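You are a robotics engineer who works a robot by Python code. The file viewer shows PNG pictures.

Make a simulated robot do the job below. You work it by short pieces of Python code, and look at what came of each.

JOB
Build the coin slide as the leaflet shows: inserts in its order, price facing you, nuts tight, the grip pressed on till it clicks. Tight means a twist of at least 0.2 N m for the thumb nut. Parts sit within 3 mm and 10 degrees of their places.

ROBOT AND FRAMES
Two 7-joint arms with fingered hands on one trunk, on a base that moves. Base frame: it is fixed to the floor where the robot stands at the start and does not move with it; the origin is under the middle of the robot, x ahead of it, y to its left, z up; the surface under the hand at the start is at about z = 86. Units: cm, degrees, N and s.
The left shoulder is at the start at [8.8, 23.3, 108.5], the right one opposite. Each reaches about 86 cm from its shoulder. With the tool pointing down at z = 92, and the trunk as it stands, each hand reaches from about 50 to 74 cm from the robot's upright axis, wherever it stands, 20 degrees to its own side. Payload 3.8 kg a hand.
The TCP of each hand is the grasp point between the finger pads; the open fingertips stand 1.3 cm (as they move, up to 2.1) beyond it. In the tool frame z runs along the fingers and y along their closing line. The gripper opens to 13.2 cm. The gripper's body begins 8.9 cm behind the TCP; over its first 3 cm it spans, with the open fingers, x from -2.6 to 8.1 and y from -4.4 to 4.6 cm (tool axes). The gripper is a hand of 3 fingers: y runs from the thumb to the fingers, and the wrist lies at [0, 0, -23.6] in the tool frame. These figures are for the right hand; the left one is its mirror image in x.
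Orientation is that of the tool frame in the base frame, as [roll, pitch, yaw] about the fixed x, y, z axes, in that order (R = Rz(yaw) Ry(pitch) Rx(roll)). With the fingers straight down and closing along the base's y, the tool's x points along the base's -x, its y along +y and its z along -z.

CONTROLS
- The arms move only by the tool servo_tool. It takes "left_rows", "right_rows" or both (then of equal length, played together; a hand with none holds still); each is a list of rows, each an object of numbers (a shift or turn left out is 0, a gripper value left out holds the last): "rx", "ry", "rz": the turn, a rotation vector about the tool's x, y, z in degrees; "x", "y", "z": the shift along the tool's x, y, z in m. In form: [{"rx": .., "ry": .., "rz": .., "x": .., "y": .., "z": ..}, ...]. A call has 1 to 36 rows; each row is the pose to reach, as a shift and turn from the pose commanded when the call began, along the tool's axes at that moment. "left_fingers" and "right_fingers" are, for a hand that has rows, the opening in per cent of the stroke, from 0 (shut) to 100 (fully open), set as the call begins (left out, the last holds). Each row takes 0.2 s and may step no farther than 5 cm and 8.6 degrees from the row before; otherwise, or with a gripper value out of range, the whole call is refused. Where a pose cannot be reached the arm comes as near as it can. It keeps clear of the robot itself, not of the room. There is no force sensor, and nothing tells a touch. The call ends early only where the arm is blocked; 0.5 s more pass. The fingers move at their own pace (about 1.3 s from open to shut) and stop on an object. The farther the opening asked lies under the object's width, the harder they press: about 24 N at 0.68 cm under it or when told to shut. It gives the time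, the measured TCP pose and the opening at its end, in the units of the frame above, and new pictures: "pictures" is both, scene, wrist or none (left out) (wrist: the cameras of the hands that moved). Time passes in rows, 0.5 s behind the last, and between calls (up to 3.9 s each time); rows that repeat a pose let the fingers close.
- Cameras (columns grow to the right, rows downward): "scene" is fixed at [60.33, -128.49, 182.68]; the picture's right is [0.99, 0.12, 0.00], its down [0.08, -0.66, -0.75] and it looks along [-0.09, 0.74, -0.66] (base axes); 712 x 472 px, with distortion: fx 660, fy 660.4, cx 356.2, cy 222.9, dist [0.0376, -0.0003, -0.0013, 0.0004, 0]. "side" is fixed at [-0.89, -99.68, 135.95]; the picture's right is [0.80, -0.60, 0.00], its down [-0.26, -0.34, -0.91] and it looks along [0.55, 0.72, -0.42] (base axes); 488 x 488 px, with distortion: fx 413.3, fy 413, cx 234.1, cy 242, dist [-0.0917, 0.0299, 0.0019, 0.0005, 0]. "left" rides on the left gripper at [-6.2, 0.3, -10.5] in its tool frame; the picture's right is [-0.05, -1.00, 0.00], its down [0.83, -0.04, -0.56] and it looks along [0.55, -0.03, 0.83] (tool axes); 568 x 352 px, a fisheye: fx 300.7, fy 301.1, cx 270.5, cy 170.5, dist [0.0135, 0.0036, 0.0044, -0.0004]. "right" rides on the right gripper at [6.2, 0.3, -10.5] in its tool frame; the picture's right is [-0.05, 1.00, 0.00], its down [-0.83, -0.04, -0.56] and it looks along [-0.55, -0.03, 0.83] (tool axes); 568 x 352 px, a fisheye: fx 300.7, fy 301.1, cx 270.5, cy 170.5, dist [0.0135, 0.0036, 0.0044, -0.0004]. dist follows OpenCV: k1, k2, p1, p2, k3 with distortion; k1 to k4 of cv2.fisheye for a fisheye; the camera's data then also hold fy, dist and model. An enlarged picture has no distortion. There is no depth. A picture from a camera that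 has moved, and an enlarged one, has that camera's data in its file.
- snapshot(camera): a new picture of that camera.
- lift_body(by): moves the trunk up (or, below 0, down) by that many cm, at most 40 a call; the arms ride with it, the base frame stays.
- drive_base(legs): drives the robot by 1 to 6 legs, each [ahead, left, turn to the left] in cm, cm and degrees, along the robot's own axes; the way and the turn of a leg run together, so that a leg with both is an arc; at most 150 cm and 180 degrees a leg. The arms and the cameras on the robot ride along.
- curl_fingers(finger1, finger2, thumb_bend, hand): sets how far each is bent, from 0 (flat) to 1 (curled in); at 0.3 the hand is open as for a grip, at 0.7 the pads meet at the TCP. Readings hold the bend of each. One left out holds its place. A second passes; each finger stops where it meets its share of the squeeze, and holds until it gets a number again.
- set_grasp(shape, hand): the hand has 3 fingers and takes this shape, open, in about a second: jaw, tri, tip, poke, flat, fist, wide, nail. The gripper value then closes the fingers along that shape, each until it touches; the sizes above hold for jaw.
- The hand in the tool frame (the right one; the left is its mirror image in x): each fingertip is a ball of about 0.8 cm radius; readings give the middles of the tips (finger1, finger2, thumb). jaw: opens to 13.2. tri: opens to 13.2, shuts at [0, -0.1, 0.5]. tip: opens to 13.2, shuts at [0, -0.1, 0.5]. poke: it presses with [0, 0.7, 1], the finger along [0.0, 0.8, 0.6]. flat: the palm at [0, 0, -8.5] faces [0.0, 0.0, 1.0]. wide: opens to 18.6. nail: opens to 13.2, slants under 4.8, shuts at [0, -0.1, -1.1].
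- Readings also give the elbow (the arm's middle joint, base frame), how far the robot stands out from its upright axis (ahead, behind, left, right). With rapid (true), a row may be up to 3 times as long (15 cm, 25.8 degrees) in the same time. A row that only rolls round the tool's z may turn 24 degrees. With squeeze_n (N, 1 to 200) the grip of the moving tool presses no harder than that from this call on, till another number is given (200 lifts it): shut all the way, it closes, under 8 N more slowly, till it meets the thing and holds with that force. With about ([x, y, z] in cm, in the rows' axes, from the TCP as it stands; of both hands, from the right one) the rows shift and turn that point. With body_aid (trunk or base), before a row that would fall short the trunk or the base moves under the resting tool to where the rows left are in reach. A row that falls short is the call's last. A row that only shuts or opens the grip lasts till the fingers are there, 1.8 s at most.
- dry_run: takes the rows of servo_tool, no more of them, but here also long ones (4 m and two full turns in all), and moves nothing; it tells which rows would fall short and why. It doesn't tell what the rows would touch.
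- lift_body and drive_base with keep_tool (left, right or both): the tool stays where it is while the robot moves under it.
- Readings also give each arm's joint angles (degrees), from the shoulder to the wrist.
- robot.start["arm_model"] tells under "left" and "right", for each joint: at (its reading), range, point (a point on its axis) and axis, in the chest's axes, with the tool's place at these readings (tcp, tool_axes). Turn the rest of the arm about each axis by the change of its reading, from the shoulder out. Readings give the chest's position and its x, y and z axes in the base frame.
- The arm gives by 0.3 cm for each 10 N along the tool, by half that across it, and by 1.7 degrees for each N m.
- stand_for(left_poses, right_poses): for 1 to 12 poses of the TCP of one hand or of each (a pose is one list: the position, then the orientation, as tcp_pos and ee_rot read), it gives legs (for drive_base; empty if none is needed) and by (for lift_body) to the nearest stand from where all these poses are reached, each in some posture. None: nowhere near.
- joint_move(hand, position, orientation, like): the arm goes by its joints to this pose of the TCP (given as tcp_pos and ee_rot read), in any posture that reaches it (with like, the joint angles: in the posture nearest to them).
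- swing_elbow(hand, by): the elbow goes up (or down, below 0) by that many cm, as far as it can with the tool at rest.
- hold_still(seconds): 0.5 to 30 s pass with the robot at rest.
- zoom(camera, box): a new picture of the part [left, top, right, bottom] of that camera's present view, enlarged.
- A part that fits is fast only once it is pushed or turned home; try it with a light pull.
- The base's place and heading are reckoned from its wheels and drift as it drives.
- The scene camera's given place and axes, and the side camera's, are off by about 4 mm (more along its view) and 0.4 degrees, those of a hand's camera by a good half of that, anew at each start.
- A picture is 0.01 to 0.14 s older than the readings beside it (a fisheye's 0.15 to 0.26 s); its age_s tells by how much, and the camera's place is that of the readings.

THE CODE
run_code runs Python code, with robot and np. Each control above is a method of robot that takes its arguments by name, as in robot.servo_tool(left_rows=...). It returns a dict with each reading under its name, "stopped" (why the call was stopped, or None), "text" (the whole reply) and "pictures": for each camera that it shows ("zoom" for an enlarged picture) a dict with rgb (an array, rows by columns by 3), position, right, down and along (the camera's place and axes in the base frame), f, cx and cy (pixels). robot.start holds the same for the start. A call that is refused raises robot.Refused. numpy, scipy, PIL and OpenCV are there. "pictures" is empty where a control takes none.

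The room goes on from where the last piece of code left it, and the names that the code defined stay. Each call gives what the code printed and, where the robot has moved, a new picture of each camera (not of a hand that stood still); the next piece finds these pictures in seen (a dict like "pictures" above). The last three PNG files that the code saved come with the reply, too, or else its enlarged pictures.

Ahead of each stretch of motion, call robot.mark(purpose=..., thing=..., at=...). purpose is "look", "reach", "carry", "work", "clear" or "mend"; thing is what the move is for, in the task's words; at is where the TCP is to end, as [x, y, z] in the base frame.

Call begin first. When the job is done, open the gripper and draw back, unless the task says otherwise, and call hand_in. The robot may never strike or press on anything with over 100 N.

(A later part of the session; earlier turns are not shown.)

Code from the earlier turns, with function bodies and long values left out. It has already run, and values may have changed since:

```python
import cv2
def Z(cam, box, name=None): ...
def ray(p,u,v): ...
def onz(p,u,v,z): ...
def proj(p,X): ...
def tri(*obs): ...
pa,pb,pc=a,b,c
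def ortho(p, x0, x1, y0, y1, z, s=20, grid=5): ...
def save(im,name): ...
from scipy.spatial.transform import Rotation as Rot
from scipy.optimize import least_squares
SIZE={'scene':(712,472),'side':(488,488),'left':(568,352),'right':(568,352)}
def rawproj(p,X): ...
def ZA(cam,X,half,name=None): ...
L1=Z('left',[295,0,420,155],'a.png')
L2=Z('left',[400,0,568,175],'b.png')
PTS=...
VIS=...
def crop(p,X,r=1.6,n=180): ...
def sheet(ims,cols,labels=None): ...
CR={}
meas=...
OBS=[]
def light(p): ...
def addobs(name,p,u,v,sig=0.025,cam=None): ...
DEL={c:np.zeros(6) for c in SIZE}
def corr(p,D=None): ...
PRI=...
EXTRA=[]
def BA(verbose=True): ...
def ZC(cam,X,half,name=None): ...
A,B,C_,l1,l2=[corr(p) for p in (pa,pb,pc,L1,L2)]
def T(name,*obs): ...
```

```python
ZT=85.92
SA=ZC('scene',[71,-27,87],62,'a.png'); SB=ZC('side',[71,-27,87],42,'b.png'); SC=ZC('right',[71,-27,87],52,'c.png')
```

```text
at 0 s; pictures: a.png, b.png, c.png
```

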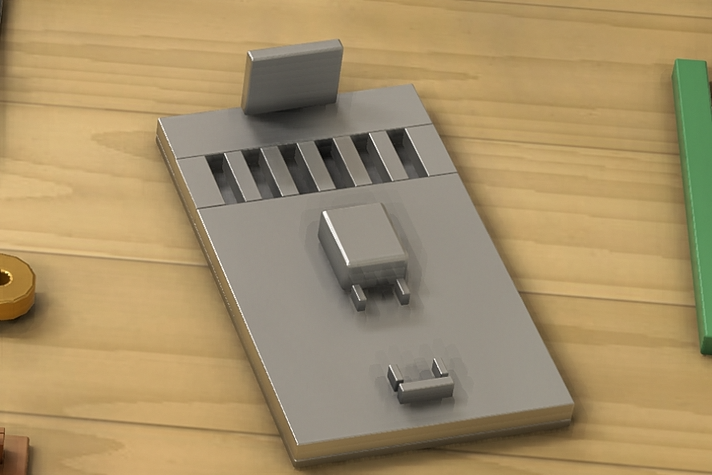

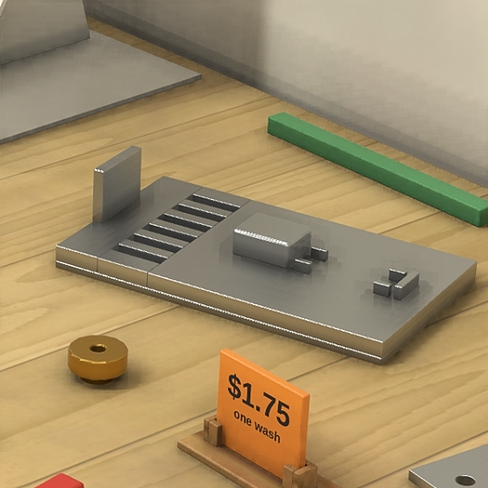

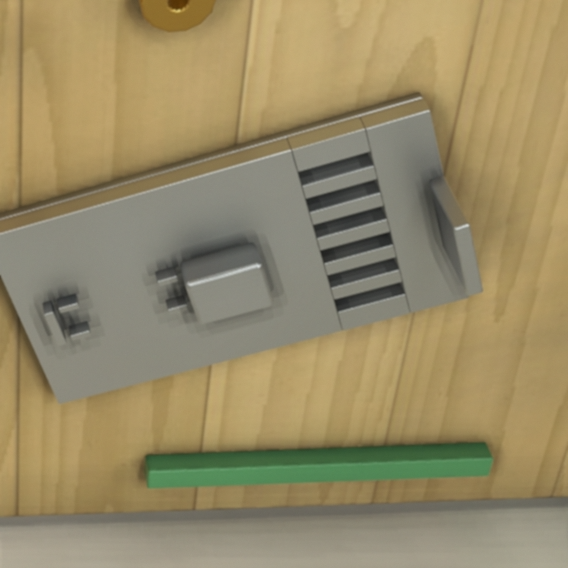

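```python
c1=T('c tab near',(SA,159,119),(SB,56,246),(SC,429,111))
c2=T('c tab far',(SA,412,84),(SB,164,176))
c3=T('c back near',(SA,299,445),(SB,383,343))
c4=T('c back far',(SA,574,403),(SB,477,262),(SC,59,403))
print(np.linalg.norm(c1-c2),np.linalg.norm(c1-c3),np.linalg.norm(c3-c4),np.linalg.norm(c2-c4))
ctr=(c1+c2+c3+c4)/4; ax=(c3+c4-c1-c2); ax[2]=0; ax/=np.linalg.norm(ax); print(ctr,np.degrees(np.arctan2(ax[1],ax[0])))
ay=np.cross([0,0,1],ax)
def L(name,*obs):
    X,r=tri(*obs); d=X-ctr; print(name,np.array([d@ax,d@ay,X[2]-ZT]),np.round(r,3))
L('tab top near front',(SA,247,48),(SB,94,168))
L('tab top far front',(SA,339,39),(SB,133,145))
L('tab top near back',(SA,252,58),(SB,103,170),(SC,455,229))
L('tab top far back',(SA,343,47),(SB,141,148),(SC,467,295))
L('block top near front',(SA,321,210),(SB,235,229))
L('block top far front',(SA,381,202),(SB,260,213))
L('block top near back',(SA,347,268),(SB,288,245))
L('block top far back',(SA,407,258),(SB,312,228))
L('seat top near back',(SA,401,391),(SB,401,287))
L('seat top far back',(SA,454,381),(SB,419,272))
def orthoF(p,c,ax,h1,h2,z,s=40):
    ay=np.cross([0,0,1],ax); a=np.arange(h1,-h1,-1/s); b=np.arange(h2,-h2,-1/s)
    Aa,Bb=np.meshgrid(a,b,indexing='ij'); P=np.array([c[0],c[1],z])+Aa[...,None]*ax+Bb[...,None]*ay
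    uv=proj(p,P).astype(np.float32); im=cv2.remap(np.ascontiguousarray(p['rgb']),uv[...,0],uv[...,1],cv2.INTER_CUBIC)
    for x in np.arange(-np.floor(h1),h1):
        r=int(round((h1-x)*s)); cv2.putText(im,'%g'%x,(2,r+4),0,0.4,(255,0,0),1)
        for y in np.arange(-np.floor(h2),h2):
            cc=int(round((h2-y)*s)); cv2.drawMarker(im,(cc,r),(255,0,0),cv2.MARKER_CROSS,5,1)
    for y in np.arange(-np.floor(h2),h2): cv2.putText(im,'%g'%y,(int((h2-y)*s)-6,12),0,0.4,(255,0,0),1)
    return im
save(np.hstack([orthoF(p,ctr,ax,9,6,ctr[2],s=45) for p in (SA,SC)]),'a.png')
```

```text
c tab near [ 63.991 -21.689  87.068] [0.009 0.029 0.036]
c tab far [ 73.393 -18.692  87.119] [0.011 0.011]
c back near [ 69.246 -37.755  87.052] [0.011 0.011]
c back far [ 78.645 -34.718  87.069] [0.031 0.032 0.001]
9.86875240685364 16.903419526924505 9.878096496634345 16.86523647575548
[ 71.319 -28.213  87.077] -71.87206603426274
tab top near front [-8.474 -1.788  4.063] [0.039 0.039]
tab top far front [-8.403  1.743  4.005] [0.001 0.001]
tab top near back [-7.962 -1.767  4.044] [0.012 0.007 0.015]
tab top far back [-7.922  1.725  3.985] [0.034 0.018 0.027]
block top near front [-1.055 -1.209  2.625] [0.025 0.025]
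block top far front [-0.955  1.006  2.659] [0.052 0.052]
block top near back [ 1.741 -1.163  2.493] [0.044 0.044]
block top far back [1.812 1.028 2.571] [0.003 0.003]
seat top near back [ 7.379 -1.038  1.94 ] [0.013 0.013]
seat top far back [7.336 0.892 1.935] [0.025 0.025]
at 0 s; pictures: a.png
```

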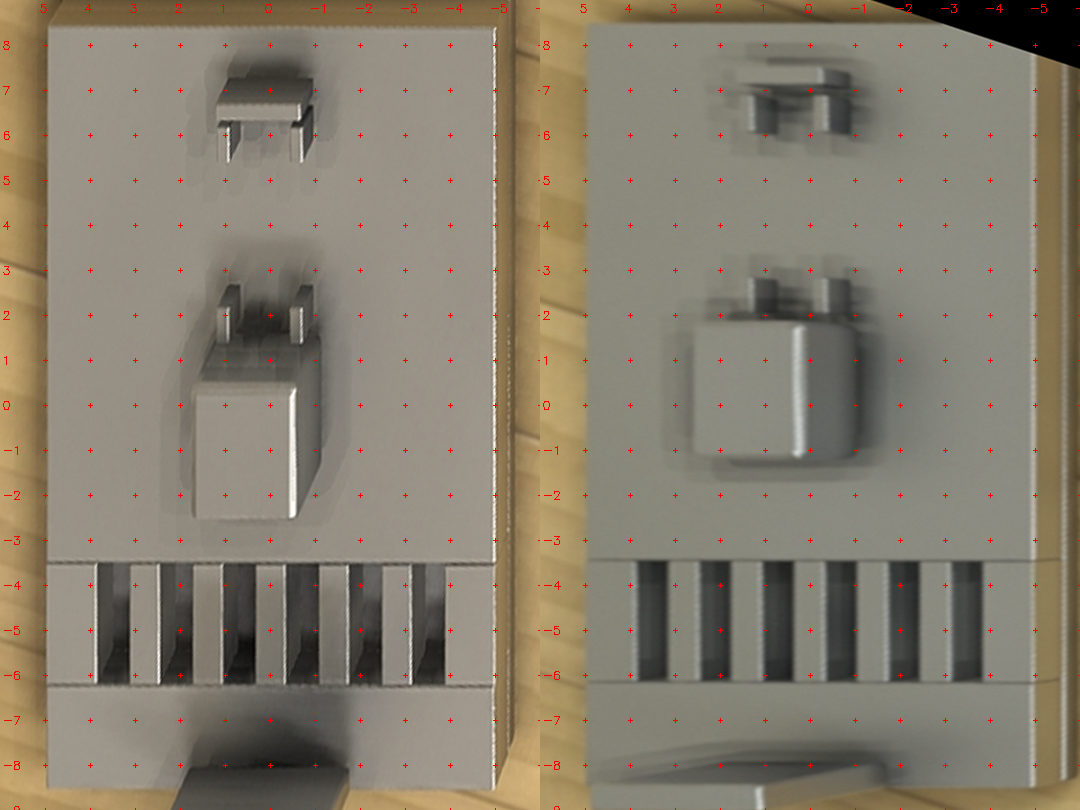

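```python
SLIDE0=(ctr.copy(),ax.copy())
RA=ZC('scene',[71.8,-55.8,86.3],36,'a.png'); RB=ZC('side',[71.8,-55.8,86.3],22,'b.png'); RC=ZC('right',[71.8,-55.8,86.3],24,'c.png')
```

```text
at 0 s; pictures: a.png, b.png, c.png
```

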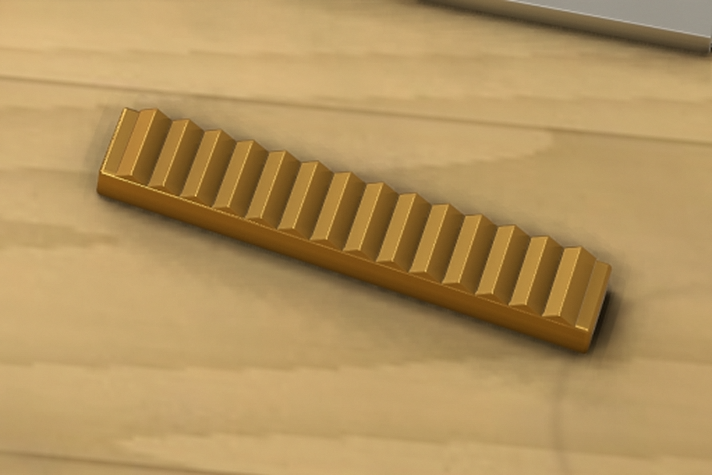

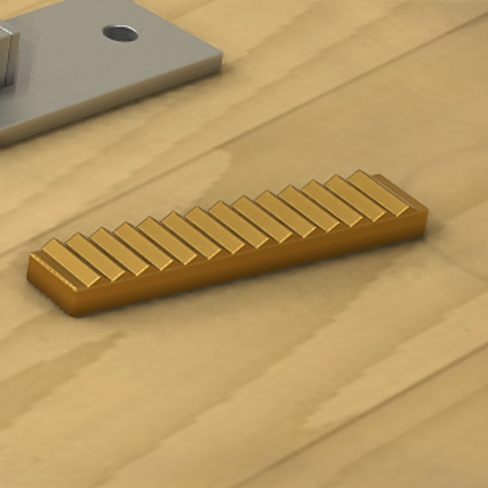

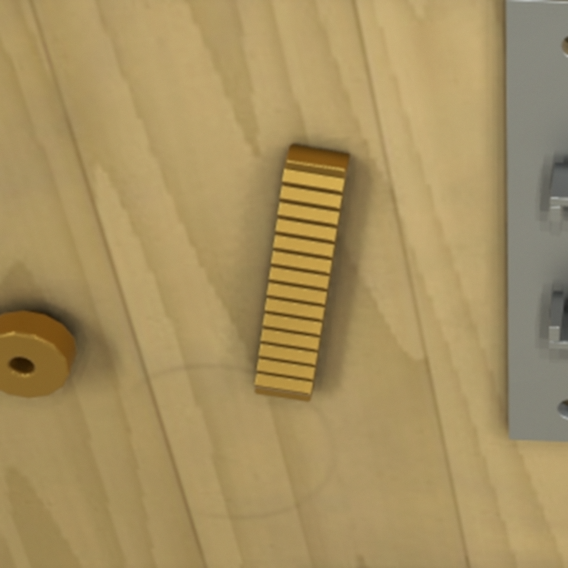

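```python
a=Z('side',[195,137,217,159],'a.png'); b=Z('side',[208,144,230,166],'b.png'); c=Z('scene',[476,50,512,90],'c.png')
```

```text
at 0 s; pictures: a.png, b.png, c.png
```

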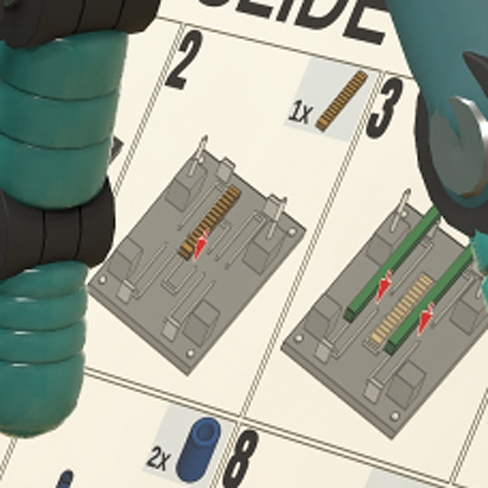

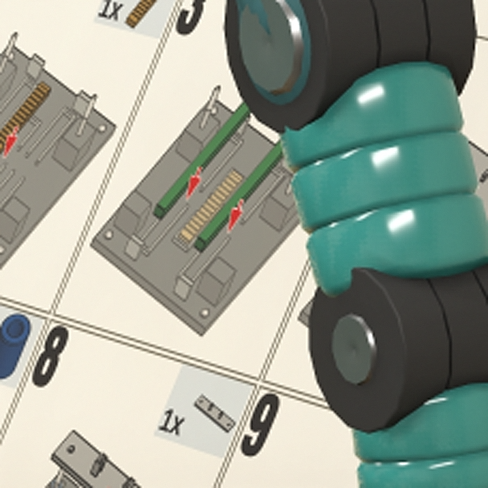

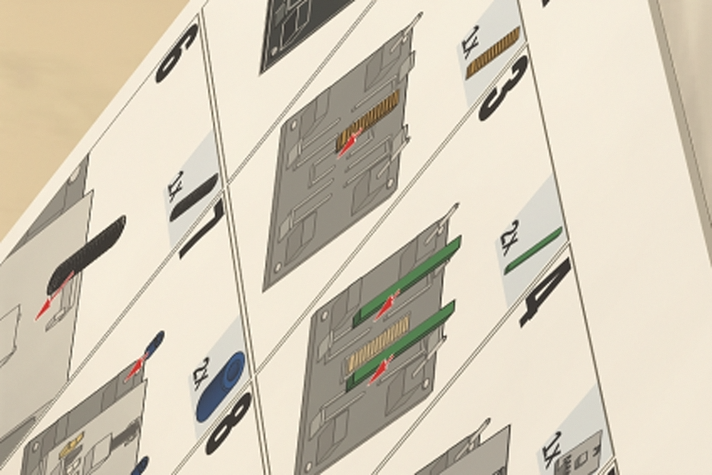

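```python
r1=T('rack near left',(RA,124,107),(RB,30,253),(RC,346,166))
r2=T('rack near right',(RA,100,173),(RB,79,289),(RC,286,160))
r3=T('rack far left',(RA,612,265),(RB,381,174),(RC,310,401))
r4=T('rack far right',(RA,589,331),(RB,429,208),(RC,254,395))
T('rack bottom near right',(RA,98,194),(RB,76,317))
RACK=(r1+r2+r3+r4)/4; d=r3+r4-r1-r2; RACKyaw=np.degrees(np.arctan2(d[1],d[0])); print(RACK,RACKyaw,np.linalg.norm(d)/2,np.linalg.norm(r1-r2),np.linalg.norm(r3-r4))
GA=ZC('scene',[56.5,6,86.5],40); GB=ZC('side',[56.5,6,86.5],28)
HA=ZC('scene',[84,-23,86.5],50); HB=ZC('side',[84,-23,86.5],30)
save(np.hstack([GA['rgb'],GB['rgb'][:475]]),'a.png'); save(np.hstack([HA['rgb'],HB['rgb'][:475]]),'b.png')
print(GA['rgb'].shape,HA['rgb'].shape)
```

```text
rack near left [ 67.823 -53.544  86.578] [0.018 0.037 0.039]
rack near right [ 67.441 -55.072  86.63 ] [0.026 0.035 0.027]
rack far left [ 76.458 -56.029  86.598] [0.022 0.033 0.016]
rack far right [ 75.992 -57.53   86.676] [0.019 0.025 0.032]
rack bottom near right [ 67.434 -55.119  86.018] [0.031 0.031]
[ 71.928 -55.544  86.621] -16.045006739065215 8.94156012042913 1.5759489878559236 1.5741150861882682
(475, 712, 3) (475, 712, 3)
at 0 s; pictures: a.png, b.png
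```

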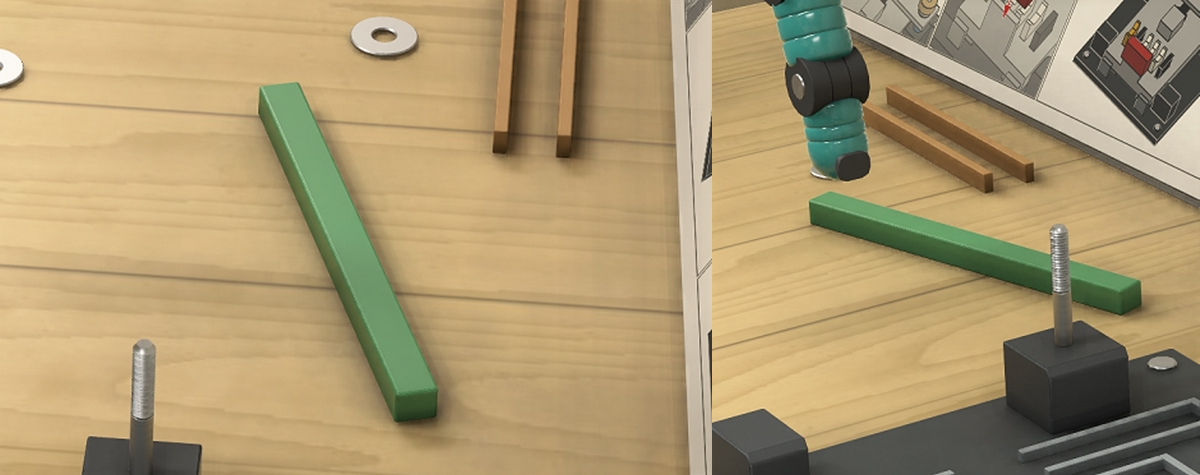

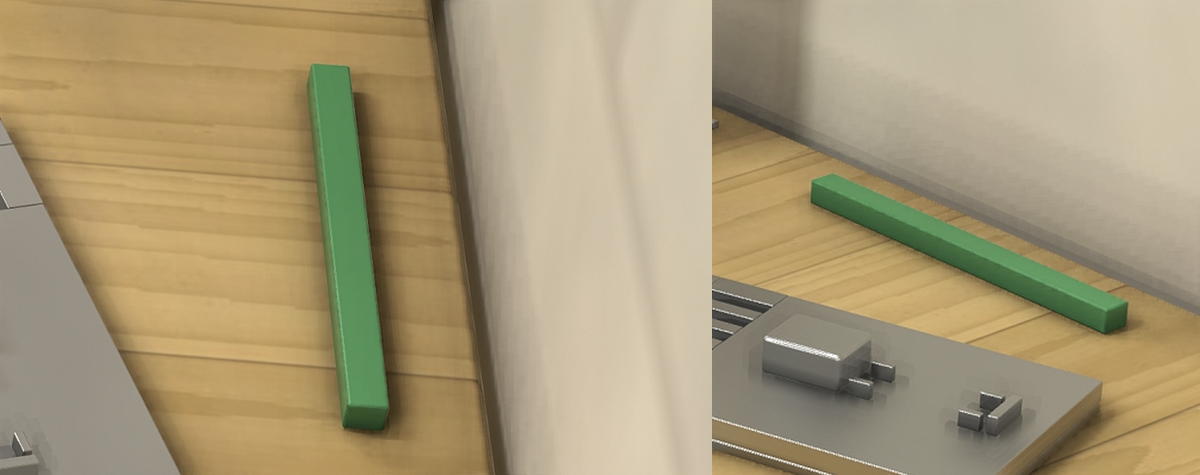

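```python
def quad(name,o):
    P=[T(name,*x) for x in o]; c=np.mean(P,0); d=P[2]+P[3]-P[0]-P[1]; yaw=np.degrees(np.arctan2(d[1],d[0]))
    print(' ->',c,'yaw',round(yaw,2),'len',round(np.linalg.norm(d)/2,2),'w',round(np.linalg.norm(P[0]-P[1]),2),round(np.linalg.norm(P[2]-P[3]),2)); return c,yaw
O=712
RAIL1=quad('rail1',[((GA,260,86),(GB,809-O,199)),((GA,298,82),(GB,832-O,191)),((GA,395,394),(GB,1121-O,291)),((GA,438,390),(GB,1141-O,282))])
RAIL2=quad('rail2',[((HA,311,64),(HB,811-O,181)),((HA,350,65),(HB,833-O,174)),((HA,346,406),(HB,1107-O,312)),((HA,389,406),(HB,1128-O,303))])
print('table far edge',onz(HA,432,20,ZT),onz(HA,482,400,ZT),onz(HB,5,100,ZT),onz(HB,480,308,ZT))
IA=ZC('scene',[37.7,-38,87.5],40); IB=ZC('side',[37.7,-38,87.5],26)
JA=ZC('scene',[37.7,-49,87.5],40); JB=ZC('side',[37.7,-49,87.5],26)
save(np.hstack([IA['rgb'],IB['rgb'][:475]]),'a.png'); save(np.hstack([JA['rgb'],JB['rgb'][:475]]),'b.png')
IC=ZC('right',[37.7,-43,87.5],85,'c.png')
```

```text
rail1 [53.917 12.464 86.938] [0.013 0.013]
rail1 [54.996 12.742 86.939] [0.016 0.016]
rail1 [58.56  -1.726 86.951] [0.016 0.016]
rail1 [59.691 -1.243 86.832] [0.007 0.007]
 -> [56.791  5.559 86.915] yaw -71.66 len 14.84 w 1.11 1.24
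rail2 [ 83.39  -15.768  86.857] [0. 0.]
rail2 [ 84.586 -15.716  86.859] [0.026 0.026]
rail2 [ 83.344 -30.751  86.891] [0.009 0.009]
rail2 [ 84.568 -30.62   86.874] [0.03 0.03]
 -> [ 83.972 -23.214  86.87 ] yaw -90.12 len 14.94 w 1.2 1.23
table far edge [ 87.56  -12.078  85.92 ] [ 87.499 -29.043  85.92 ] [87.972 -5.446 85.92 ] [ 87.724 -30.984  85.92 ]
at 0 s; pictures: a.png, b.png, c.png
```

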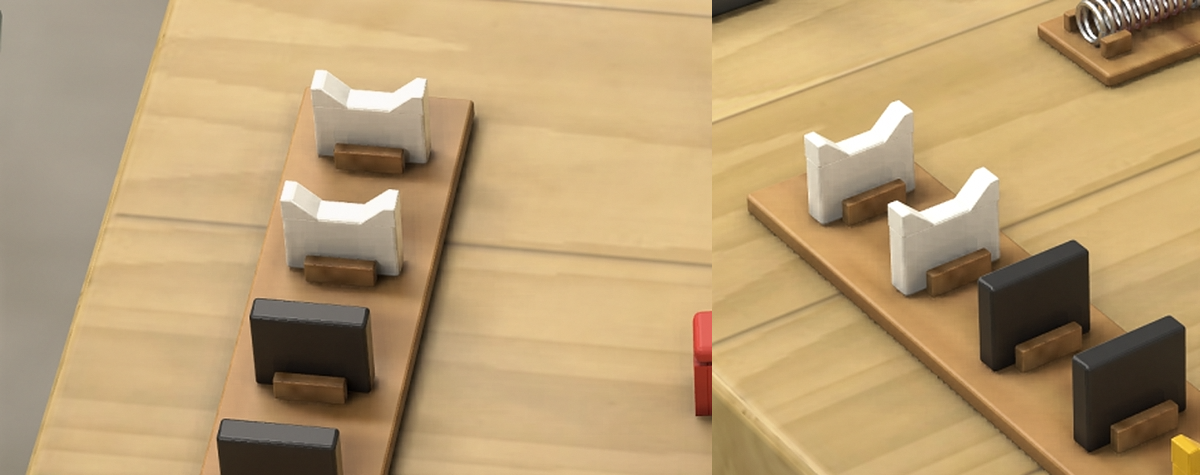

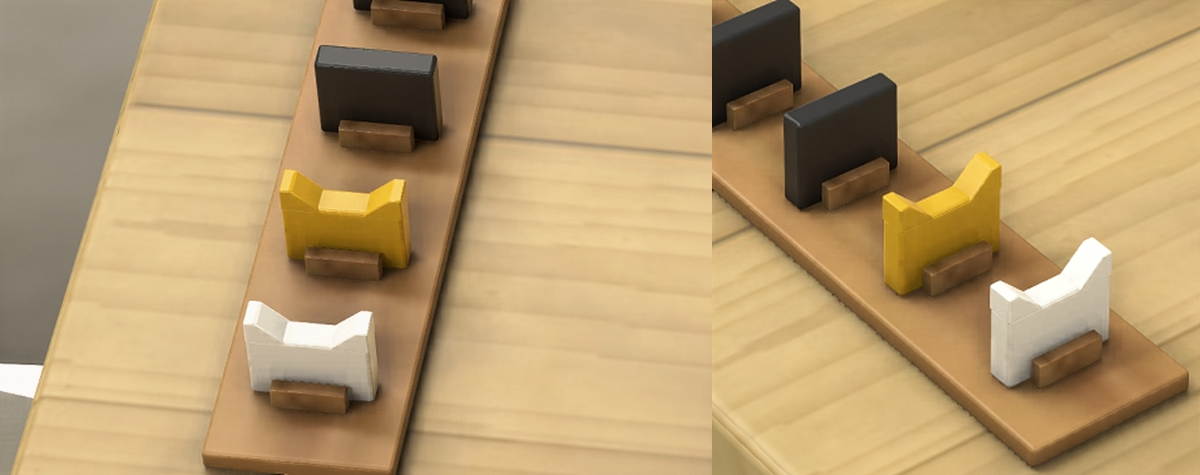

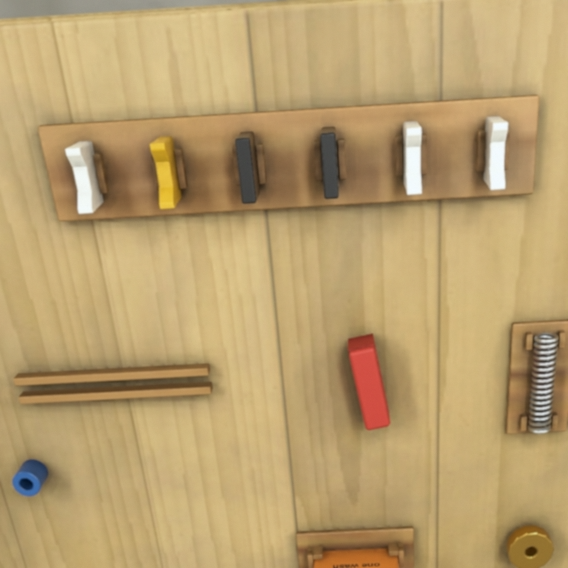

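```python
def q4(name,PA,PB,a,b):
    P=[tri((PA,*x),(PB,y[0]-O,y[1])) for x,y in zip(a,b)]; res=max(p[1][0] for p in P); P=[p[0] for p in P]
    c=np.mean(P,0); d=P[2]+P[3]-P[0]-P[1]; yaw=np.degrees(np.arctan2(d[1],d[0]))
    print(name,c,'yaw',round(yaw,2),'len',round(np.linalg.norm(d)/2,2),'w',round(np.linalg.norm(P[0]-P[1]),2),round(np.linalg.norm(P[2]-P[3]),2),'res',round(res,3)); return c,yaw
INS={}
INS['w1']=q4('w1',IA,IB,[(316,70),(311,86),(427,79),(425,95)],[(804,135),(818,143),(900,100),(913,110)])
INS['w2']=q4('w2',IA,IB,[(286,181),(281,198),(399,190),(397,206)],[(888,204),(901,213),(985,167),(999,177)])
INS['b1']=q4('b1',IA,IB,[(254,298),(251,315),(370,306),(369,323)],[(978,277),(992,286),(1074,240),(1088,248)])
INS['b2']=q4('b2',JA,JB,[(319,45),(315,63),(438,54),(436,72)],[(784,113),(798,123),(880,72),(896,81)])
INS['y']=q4('y',JA,JB,[(285,170),(280,189),(407,180),(405,198)],[(883,197),(896,206),(987,150),(1000,162)])
INS['w3']=q4('w3',JA,JB,[(249,301),(244,320),(374,311),(372,331)],[(990,285),(1004,296),(1096,237),(1110,249)])
T('b1 bottom',(IA,256,382),(IB,995-O,371)); T('clip top',(JA,270,389),(JB,1038-O,369)); T('clip top2',(JA,347,395),(JB,1102-O,338))
KA=ZC('scene',[48.7,-35.5,87],40); KB=ZC('side',[48.7,-35.5,87],28)
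MA=ZC('scene',[58.5,-41,88],40); MB=ZC('side',[58.5,-41,88],22)
NA=ZC('scene',[70.8,-47.8,87],50); NB=ZC('side',[70.8,-47.8,87],33)
save(np.hstack([KA['rgb'],KB['rgb'][:475]]),'a.png'); save(np.hstack([MA['rgb'],MB['rgb'][:475]]),'b.png'); save(np.hstack([NA['rgb'],NB['rgb'][:475]]),'c.png')
```

```text
w1 [ 37.745 -34.031  88.642] yaw 0.67 len 2.6 w 0.62 0.49 res 0.014
w2 [ 37.741 -37.615  88.64 ] yaw 0.36 len 2.59 w 0.56 0.5 res 0.024
b1 [ 37.746 -41.197  88.624] yaw 2.42 len 2.58 w 0.51 0.48 res 0.024
b2 [ 37.74  -44.8    88.621] yaw 2.36 len 2.59 w 0.51 0.52 res 0.015
y [ 37.74  -48.391  88.637] yaw -0.08 len 2.63 w 0.5 0.42 res 0.036
w3 [ 37.731 -51.973  88.632] yaw -0.14 len 2.64 w 0.48 0.44 res 0.037
b1 bottom [ 36.446 -41.544  86.534] [0.006 0.006]
clip top [ 36.908 -52.639  86.953] [0.024 0.024]
clip top2 [ 38.522 -52.635  86.959] [0.04 0.04]
at 0 s; pictures: a.png, b.png, c.png
```

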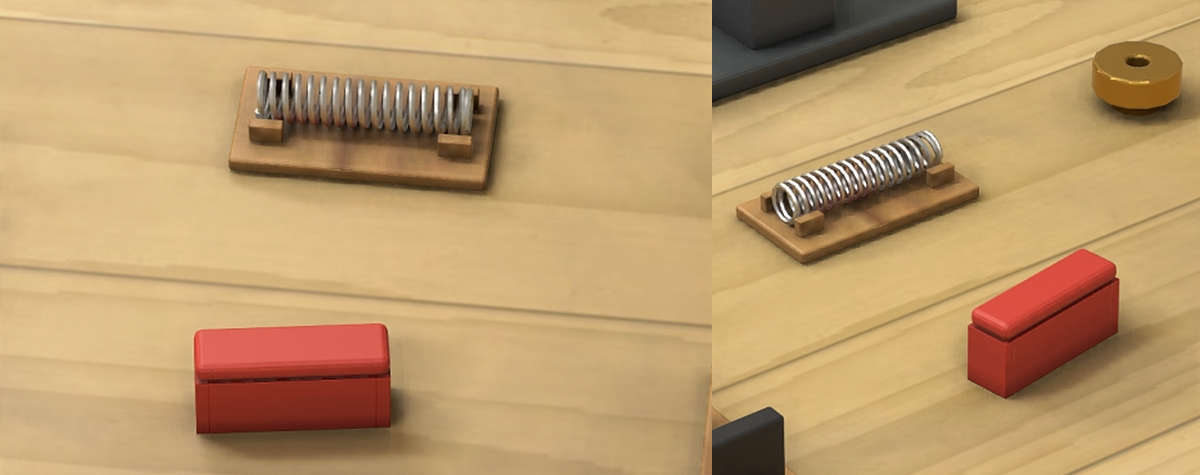

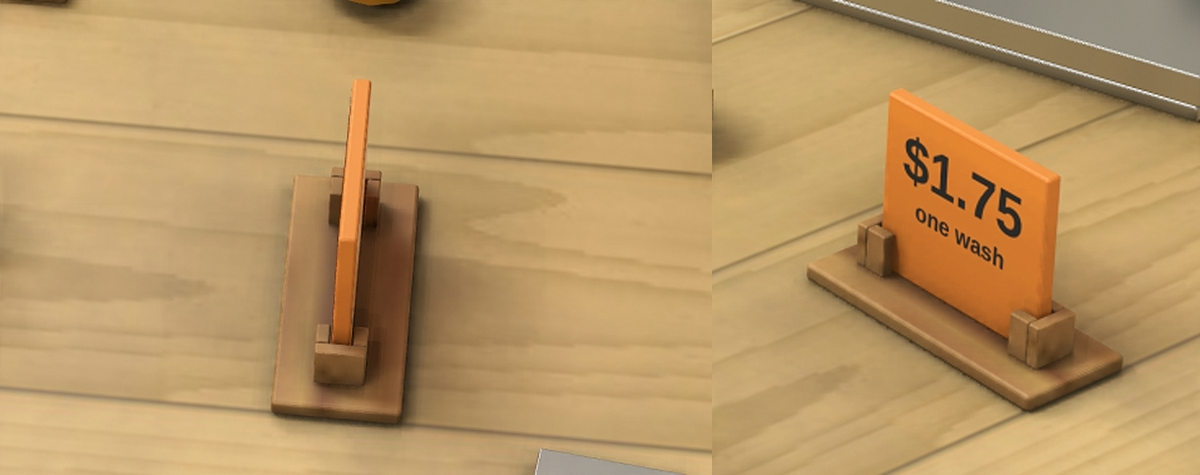

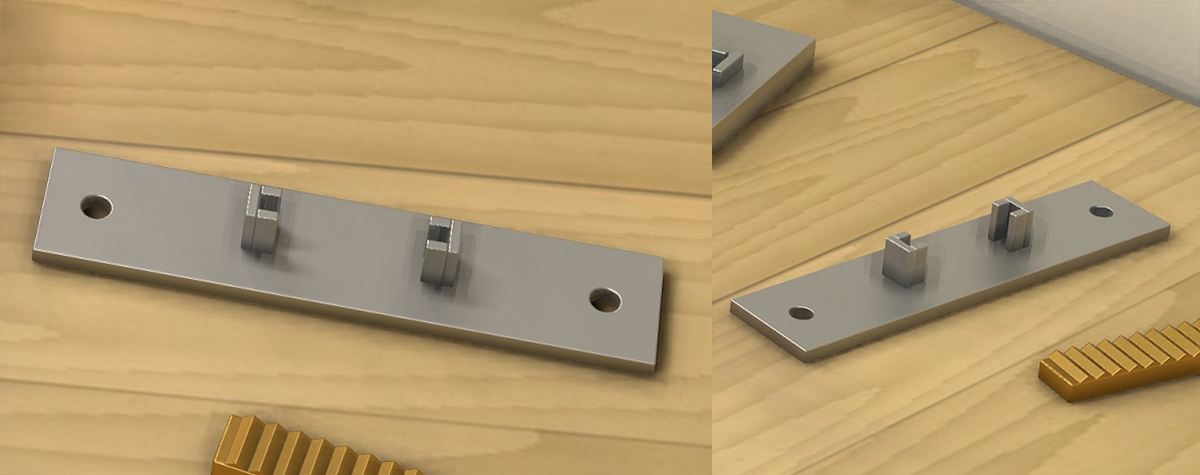

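```python
q4('spring board',KA,KB,[(246,66),(229,162),(502,87),(486,183)],[(737,211),(804,254),(915,150),(979,187)])
T('spring clip near',(KA,248,127),(KB,803-O,221)); T('spring clip far',(KA,472,143),(KB,954-O,167))
T('spring near end ctr',(KA,258,95),(KB,783-O,203)); T('spring far end ctr',(KA,473,111),(KB,934-O,149))
T('grip bot NR',(KA,197,434),(KB,1005-O,399)); T('grip bot FR',(KA,391,427),(KB,1117-O,331)); T('grip body top NR',(KA,195,383),(KB,1007-O,343)); T('grip body top FR',(KA,391,377),(KB,1119-O,279))
print('grip bot NL',onz(KB,967-O,378,ZT))
GRIP=q4('grip top',KA,KB,[(196,331),(195,368),(385,324),(389,361)],[(971,311),(1004,326),(1084,249),(1117,265)])
PRICE=q4('price top',MA,MB,[(355,79),(371,80),(339,239),(357,240)],[(890,91),(900,88),(1048,181),(1060,177)])
T('price holder top',(MA,314,346),(MB,1037-O,326)); T('price board top',(MA,272,405),(MB,1029-O,399))
BRIDGE=q4('bridge',NA,NB,[(55,148),(33,250),(663,257),(655,364)],[(731,299),(808,351),(1093,180),(1170,225)])
T('bridge u1 outer right',(NA,245,218),(NB,912-O,252)); T('bridge u1 outer left',(NA,252,183),(NB,885-O,238));T('bridge u2 outer right',(NA,457,252),(NB,1033-O,211)); T('u2 inner right',(NA,426,249),(NB,1019-O,217))
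T('bridge bottom',(NA,32,261),(NB,808-O,362))
```

```text
spring board [ 48.752 -31.084  86.214] yaw 0.8 len 6.01 w 3.22 3.18 res 0.12
spring clip near [ 46.134 -32.161  86.935] [0.008 0.008]
spring clip far [ 51.326 -31.952  86.752] [0.032 0.032]
spring near end ctr [ 46.228 -31.101  86.955] [0.01 0.01]
spring far end ctr [ 51.261 -31.123  86.966] [0.035 0.035]
grip bot NR [ 46.141 -40.875  85.931] [0.006 0.006]
grip bot FR [ 50.378 -40.163  85.944] [0.02 0.02]
grip body top NR [ 46.137 -40.918  87.608] [0.003 0.003]
grip body top FR [ 50.376 -40.163  87.526] [0.001 0.001]
grip bot NL [ 45.973 -39.532  85.92 ]
grip top [ 48.14  -39.909  87.978] yaw 9.13 len 4.22 w 1.18 1.09 res 0.026
price top [ 58.712 -41.054  90.504] yaw -90.12 len 4.73 w 0.36 0.39 res 0.013
price holder top [ 58.14  -43.766  87.422] [0.031 0.031]
price board top [ 57.333 -44.494  86.299] [0.009 0.009]
bridge [ 70.786 -47.914  86.445] yaw -6.71 len 15.93 w 3.62 3.45 res 0.017
bridge u1 outer right [ 67.998 -48.222  87.878] [0.015 0.015]
bridge u1 outer left [ 68.175 -46.959  87.768] [0.004 0.004]
bridge u2 outer right [ 73.401 -48.704  87.812] [0.019 0.019]
u2 inner right [ 72.606 -48.756  87.879] [0.02 0.02]
bridge bottom [ 62.667 -48.832  86.099] [0.01 0.01]
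at 0 s; pictures: none, as the robot has not moved
```

```python
a=ZC('side',[37.8,-40.8,128],85,'a.png'); b=ZC('scene',[37.8,-40.8,127],130,'b.png'); c=ZC('side',[43.85,-2.9,108],60,'c.png')
HA_,HB_=b,a
```

```text
at 0 s; pictures: a.png, b.png, c.png
```

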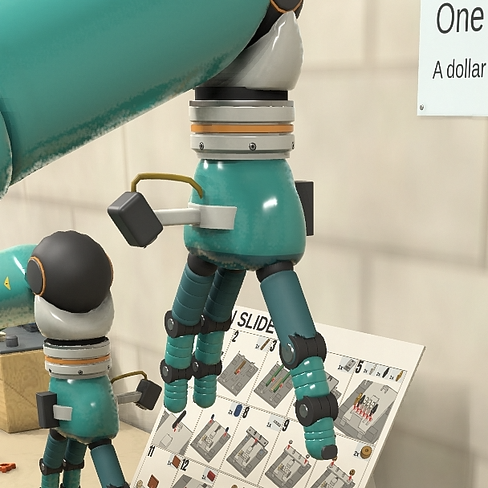

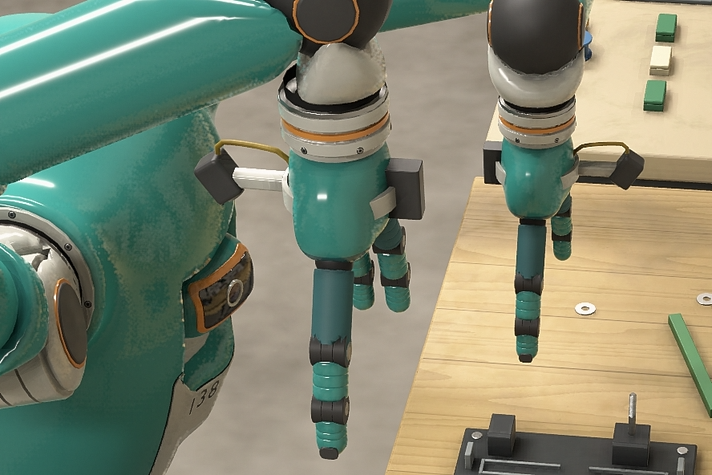

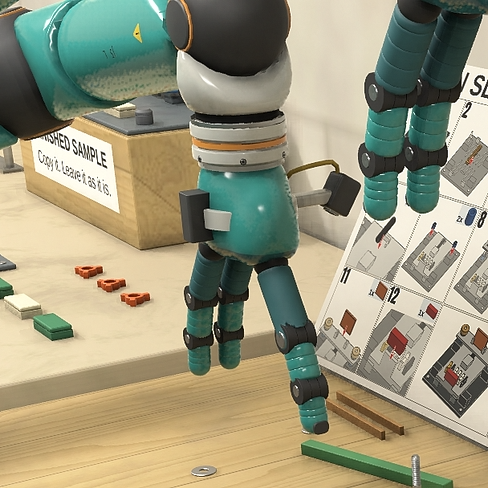

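```python
def orthoP(p,c,eu,ev,hu,hv,s=40,step=1):
    # image right = eu, image up = ev
    eu=np.array(eu,float);ev=np.array(ev,float)
    a=np.arange(hv[1],hv[0],-1/s); b=np.arange(hu[0],hu[1],1/s)
    Aa,Bb=np.meshgrid(a,b,indexing='ij'); P=np.array(c)+Aa[...,None]*ev+Bb[...,None]*eu
    uv=proj(p,P).astype(np.float32); im=cv2.remap(np.ascontiguousarray(p['rgb']),uv[...,0],uv[...,1],cv2.INTER_CUBIC)
    if step:
      for v in np.arange(np.ceil(hv[0]),hv[1],step):
        r=int(round((hv[1]-v)*s)); cv2.putText(im,'%g'%v,(2,r+4),0,0.4,(255,0,0),1)
        for u in np.arange(np.ceil(hu[0]),hu[1],step):
            cv2.drawMarker(im,(int(round((u-hu[0])*s)),r),(255,0,0),cv2.MARKER_CROSS,5,1)
      for u in np.arange(np.ceil(hu[0]),hu[1],step): cv2.putText(im,'%g'%u,(int((u-hu[0])*s)-6,12),0,0.4,(255,0,0),1)
    return im
p=ZC('side',[37.8,-42,123],55)
save(orthoP(p,[37.79,-40.79,118.3],[0,-1,0],[0,0,1],(-10,10),(-3,14),s=45),'a.png')
AM=robot.start['arm_model']; ST=robot.start
def Rof(rpy): return Rot.from_euler('xyz',rpy,degrees=True).as_matrix()
def chest(st=None):
    st=st or ST; return np.array(st['chest position']),np.array(st['chest axes']).T
def fk(h,q,ch=None):
    m=AM[h]; cp,cR=ch or chest(); R=np.eye(3); t=np.zeros(3); el=None; Ja=[];Jp=[]
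    for i in range(7):
        a=R@np.array(m['axis'][i]); a/=np.linalg.norm(a); p=R@np.array(m['point'][i])+t
        Ja.append(cR@a);Jp.append(cp+cR@p)
        Ri=Rot.from_rotvec(a*np.radians(q[i]-m['at'][i])).as_matrix(); R=Ri@R; t=Ri@(t-p)+p
    return cp+cR@(R@np.array(m['tcp'])+t), cR@R@np.array(m['tool_axes']).T, np.array(Jp), np.array(Ja)
for h in('left','right'):
    P,R,Jp,Ja=fk(h,ST[h+'_joint angles']); print(P,R.round(3).tolist(),Jp)
```

```text
[43.846 -2.917 98.817] [[-1.0, 0.0, -0.0], [0.0, 1.0, -0.001], [0.0, -0.001, -1.0]] [[  5.886  17.38  106.619]
 [  8.755  23.33  108.599]
 [ 18.083  25.    110.543]
 [ 40.223  26.009 115.743]
 [ 43.34   16.902 118.344]
 [ 43.859  -2.905 122.457]
 [ 43.852  -2.908 116.961]]
[ 37.63  -40.735 118.448] [[-1.0, 0.0, -0.0], [0.0, 1.0, 0.0], [0.0, 0.0, -1.0]] [[  5.886 -17.4   106.619]
 [  7.124 -24.19  106.409]
 [  7.325 -30.877 113.389]
 [ 10.518 -45.618 130.443]
 [ 19.074 -45.499 135.57 ]
 [ 37.636 -40.744 142.084]
 [ 37.636 -40.745 136.583]]
at 0 s; pictures: a.png
```

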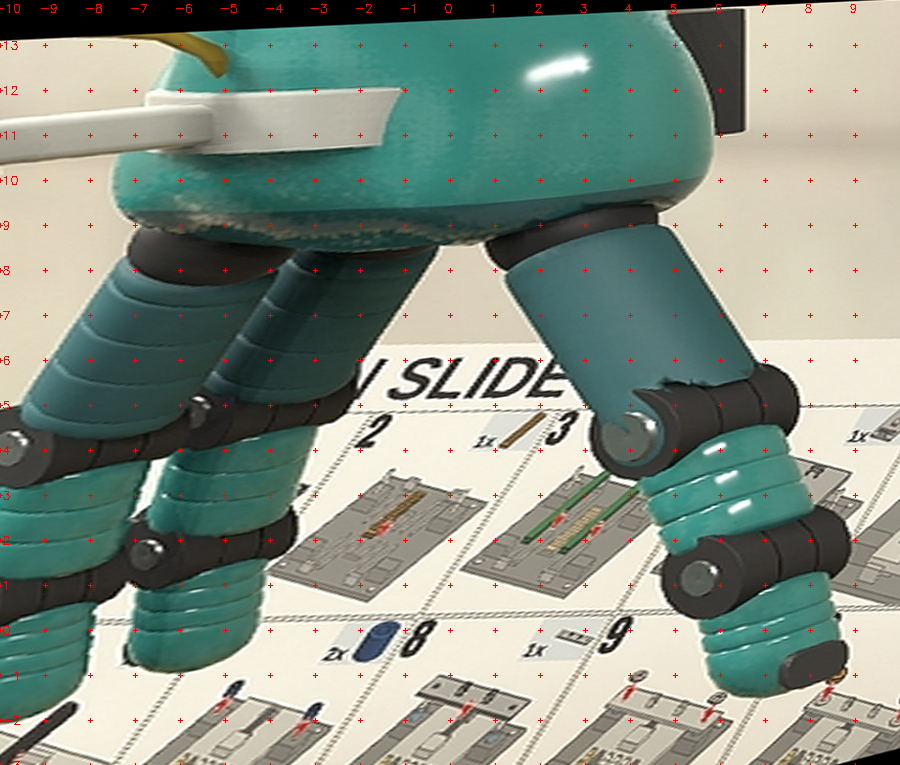

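```python
D0=np.diag([-1.,1,-1])
def Rz(a): return Rot.from_euler('z',a,degrees=True).as_matrix()
def Ry(a): return Rot.from_euler('y',a,degrees=True).as_matrix()
def Rx(a): return Rot.from_euler('x',a,degrees=True).as_matrix()
def RD(psi): return Rz(psi)@D0
def rpy(R): return Rot.from_matrix(R).as_euler('xyz',degrees=True)
def ik(h,P,R,q0,ch=None,it=60,margin=2):
    lo,hi=np.array(AM[h]['range']).T; lo=lo+margin;hi=hi-margin; q=np.array(q0,float)
    for k in range(it):
        p,Rr,Jp,Ja=fk(h,q,ch); e=np.concatenate([P-p,20*Rot.from_matrix(R@Rr.T).as_rotvec()])
        if np.linalg.norm(e)<0.01: break
        J=np.vstack([np.cross(Ja,p-Jp).T,20*Ja.T]); n=np.linalg.norm(e); 
        if n>8: e=e*8/n
        free=np.ones(7,bool)
        for _ in range(3):
            Jf=J*free; dq=np.degrees(Jf.T@np.linalg.solve(Jf@Jf.T+1.0*np.eye(6),e))
            bad=((q+dq>hi)|(q+dq<lo))&free
            if not bad.any(): break
            q=np.where(bad,np.clip(q+dq,lo,hi),q); free&=~bad
        q=np.clip(q+dq,lo,hi)
    p,Rr,_,_=fk(h,q,ch); e=np.concatenate([P-p,20*Rot.from_matrix(R@Rr.T).as_rotvec()])
    return q,np.linalg.norm(e)
tests=[('rack',[71.9,-55.5,87.6],-16),('rack place',[47.75,-15.1,88.4],0),('rail2',[84,-23.2,87.6],-90),('rail2b',[84,-23.2,87.6],90),('slide',[71.3,-28.5,89],-72),
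('ins1 +',[37.74,-34,89],90),('ins1 -',[37.74,-34,89],-90),('ins6',[37.74,-52,89],-90),('slot L',[42.95,-11.6,90.5],-90),('slot R',[42.95,-18.6,90.5],-90),('slot R+',[42.95,-18.6,90.5],90),
('sp2',[36.9,-61.8,88],0),('sp1',[52.6,-58.6,88],0),('n2',[73.8,-63.4,88],0),('studL',[52.25,-8.5,92],0),('studR',[52.25,-21.7,92],0),('bridge',[70.8,-47.9,87.5],-7),('grip',[39.5,-15.1,92],90)]
for n,P,psi in tests:
    q0=np.array(ST['right_joint angles']); 
    q,e=ik('right',np.array(P),RD(0),q0); q0=q.copy(); q0[6]+=psi
    q,e=ik('right',np.array(P),RD(psi),q0)
    print(n,q.round(0),round(e,2))
for n,P,psi in [('rail1',[56.8,5.6,87.6],-72),('rail1 place',[47.75,-11.9,88.4],0),('w1',[46,13.8,86.5],0),('w2',[57.3,16.8,86.5],0),('studL',[52.25,-8.5,92],0),('studR',[52.25,-21.7,92],0),('n1',[58.6,-31.1,88],0)]:
    q0=np.array(ST['left_joint angles']); 
    q,e=ik('left',np.array(P),RD(0),q0); q0=q.copy(); q0[6]+=psi
    q,e=ik('left',np.array(P),RD(psi),q0)
    print('L',n,q.round(0),round(e,2))
r=robot.stand_for(right_poses=[list(P)+list(rpy(RD(psi))) for n,P,psi in tests if n in('rack','rack place','rail2','slide','ins1 -','ins6','slot L','sp2','n2','studL','bridge')])
print(r['text'])
```

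```text
rack [-49. 143.  30.  28. -44.  64.  92.] 24.15
rack place [-64. 145.  88. 109. -76.  76. 155.] 8.79
rail2 [-63. 145.  76.  64. -46.  38. 170.] 20.91
rail2b [-64. 145.  73.  65. 136. -37. 170.] 21.43
slide [-64. 145.  72.  63. -56.  66. 170.] 16.74
ins1 + [ -6. 116.  34. 125. -72.  76.  45.] 0.0
ins1 - [   4.  117.   23.  126.  -71.   74. -135.] 0.0
ins6 [ 22. 141. -33. 106. -39.  51. 170.] 0.0
slot L [ -4. 145.  15. 124.  -7.  27. 170.] 13.21
slot R [  2. 145.   6. 120. -12.  36. 170.] 10.89
slot R+ [-29. 145.  60. 114. -63.  68.  60.] 0.0
sp2 [ 57. 123. -58.  90. -59.  68.  77.] 0.0
sp1 [-43. 139.  27.  48. -34.  73.  68.] 0.0
n2 [-64. 145.  47.   4. -63.  57.  82.] 35.45
studL [-64. 145.  86. 104. -72.  69. 155.] 16.18
studR [-61. 145.  99.  91. -78.  88. 140.] 1.33
bridge [-64. 145.  53.   4. -35.  78.  76.] 27.93
grip [-36. 145.  75. 119. -66.  74.  71.] 0.0
L rail1 [ 112.   42.  -70.   80.  -89.   94. -100.] 0.0
L rail1 place [120.  20. -72.  75. -88.  93.  -8.] 0.01
L w1 [104.  63. -67. 115. -87.  92. -15.] 0.0
L w2 [106.  57. -68.  87. -89.  93. -37.] 0.0
L studL [122.  24. -70.  69. -86.  96. -17.] 0.01
L studR [134.  -9. -74.  16. -84.  95. -36.] 0.53
L n1 [ 121.  -21.   -5.    4. -162.  102.  -38.] 21.01
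legs: None
by: None
at 0 s; pictures: scene, side
```

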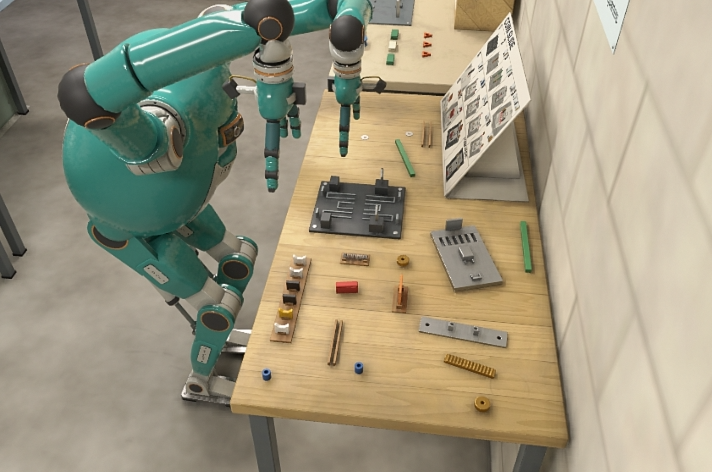

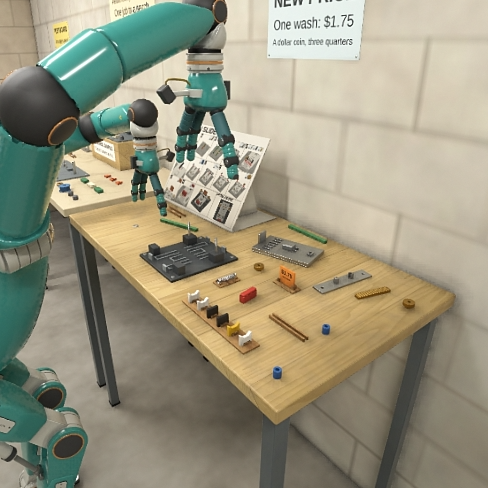

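```python
TD={n:list(P)+list(rpy(RD(psi))) for n,P,psi in tests}
for ks in (['rack'],['slide'],['bridge'],['n2'],['rail2'],['rack place'],['ins1 -'],['slot L'],['studL'],['rack','rack place','slide','bridge','n2','studL','studR'],['ins1 -','ins6','slot L','slot R','sp1','sp2','studL','bridge']):
    r=robot.stand_for(right_poses=[TD[k] for k in ks]); print(ks,r['legs'],r['by'])
def torow(P0,R0,P,R):
    d=R0.T@(np.asarray(P)-P0)/100; rv=np.degrees(Rot.from_matrix(R0.T@R).as_rotvec())
    return dict(x=float(d[0]),y=float(d[1]),z=float(d[2]),rx=float(rv[0]),ry=float(rv[1]),rz=float(rv[2]))
P0=np.array(ST['right_tcp_pos']);R0=Rof(ST['right_ee_rot'])
for n,P,psi in tests[:2]+tests[4:5]:
    r=robot.dry_run(right_rows=[torow(P0,R0,P,RD(psi))]); print(n,r['text']); 
print(r.keys())
```

```text
['rack'] [[15.0, -15.0, 0.0], [0.0, 0.0, 15.0]] 0.0
['slide'] [[15.0, 0.0, 0.0]] 0.0
['bridge'] [[15.0, -15.0, 0.0]] 0.0
['n2'] [[15.0, -22.5, 0.0], [0.0, 0.0, 15.0]] 0.0
['rail2'] [[22.5, 0.0, 0.0], [0.0, 0.0, 30.0]] 10.0
['rack place'] [] 0.0
['ins1 -'] [] 0.0
['slot L'] [] 0.0
['studL'] [] 0.0
['rack', 'rack place', 'slide', 'bridge', 'n2', 'studL', 'studR'] [[22.5, -15.0, 0.0], [0.0, 0.0, 15.0]] 10.0
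['ins1 -', 'ins6', 'slot L', 'slot R', 'sp1', 'sp2', 'studL', 'bridge'] [[7.5, 0.0, 0.0], [0.0, 0.0, 15.0]] -10.0
rack right hand would fall short: row 1 (row 1: joint 2 at its end (1 is at the shoulder); short by 19.7 cm and 6.0 degrees; no clear posture reaches the last pose from here; it does with the base 20.0 cm ahead and 0.0 to the left; with body_aid the robot looks for a place from which the rows are in reach)
right fingertips at the last pose, as now bent (base frame): [[72.6, -48.1, 87.1], [74.9, -48.8, 87.1], [69.6, -62.7, 87.2]]
rack place right hand would fall short: row 1 (row 1: joint 2 at its end (1 is at the shoulder); short by 3.6 cm and 0.0 degrees; another posture of the arm reaches the last pose; with body_aid the robot looks for a place from which the rows are in reach)
right fingertips at the last pose, as now bent (base frame): [[46.4, -7.7, 87.9], [48.8, -7.7, 87.9], [47.6, -22.6, 88.0]]
slide right hand would fall short: row 1 (row 1: joint 2 at its end (1 is at the shoulder); short by 18.9 cm and 30.0 degrees; the last pose is in reach with the trunk moved by -5.0 cm; with body_aid the robot looks for a place from which the rows are in reach)
right fingertips at the last pose, as now bent (base frame): [[77.8, -25.1, 88.5], [78.6, -27.4, 88.5], [64.0, -30.8, 88.6]]
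dict_keys(['stopped', 'text', 'right hand would fall short', 'right fingertips at the last pose, as now bent (base frame)', 'pictures'])
at 0 s; pictures: scene, side
```

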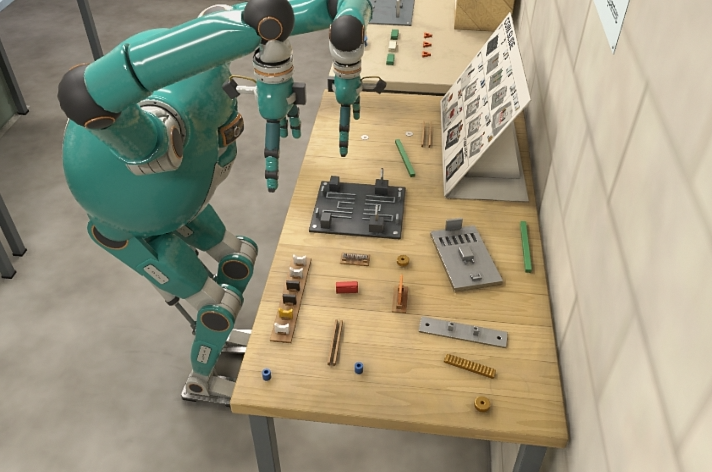

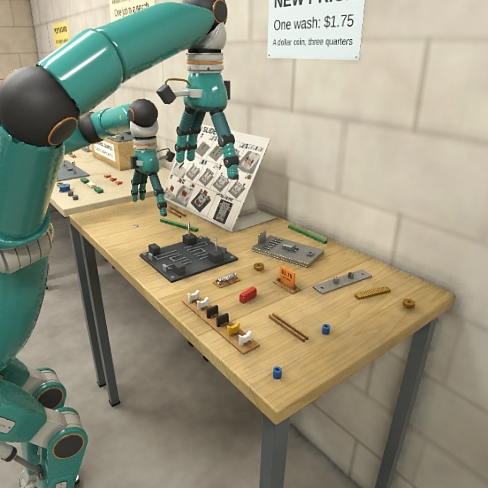

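```python
p=Z('scene',[40,0,400,472]); p['cam']='scene'; p=corr(p)
save(orthoP(p,[0,0,0],[1,0,0],[0,0,1],(-40,50),(0,135),s=7,step=10),'a.png')
p=Z('side',[0,100,388,488]); p['cam']='side'; p=corr(p); save(p['rgb'],'b.png')
rng=np.random.default_rng(0)
def chest_at(bx,by,hd=0):
    cp,cR=chest(ST); return Rz(hd)@(cp-np.array([0.12,0.06,0]))+np.array([bx,by,0]),Rz(hd)@cR
def allik(h,P,R,ch,n=40):
    lo,hi=np.array(AM[h]['range']).T; out=[]
    for i in range(n):
        q,e=ik(h,np.array(P),R,rng.uniform(lo,hi),ch,it=80)
        if e<0.05: out.append((q,fk(h,q,ch)[2][3]))
    return out
for q,el in sorted(allik('right',[47.75,-15.1,88.4],RD(0),chest_at(12,-15)),key=lambda s:s[0][0]): print(q.round(0),el.round(0))
```

```text
[  98.   32.  -51.  120.  -94.  113. -165.] [ 52. -42. 101.]
[  98.   32.  -51.  120.  -94.  113. -165.] [ 52. -42. 101.]
[ 107.   38.  -61.  120.   91. -102.   15.] [ 52. -44. 106.]
[ 108.   39.  -63.  120.   92. -100.   15.] [ 53. -44. 107.]
[ 109.   39.  -63.  120.  -87.   99. -165.] [ 53. -44. 107.]
[ 110.   39.  -65.  120.  -87.   98. -165.] [ 53. -44. 108.]
[ 167.   33. -127.  120.  -46.   41.  170.] [ 42. -35. 133.]
[ 167.   32. -129.  120.  135.  -40.  -11.] [ 42. -35. 134.]
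at 0 s; pictures: a.png, b.png
```

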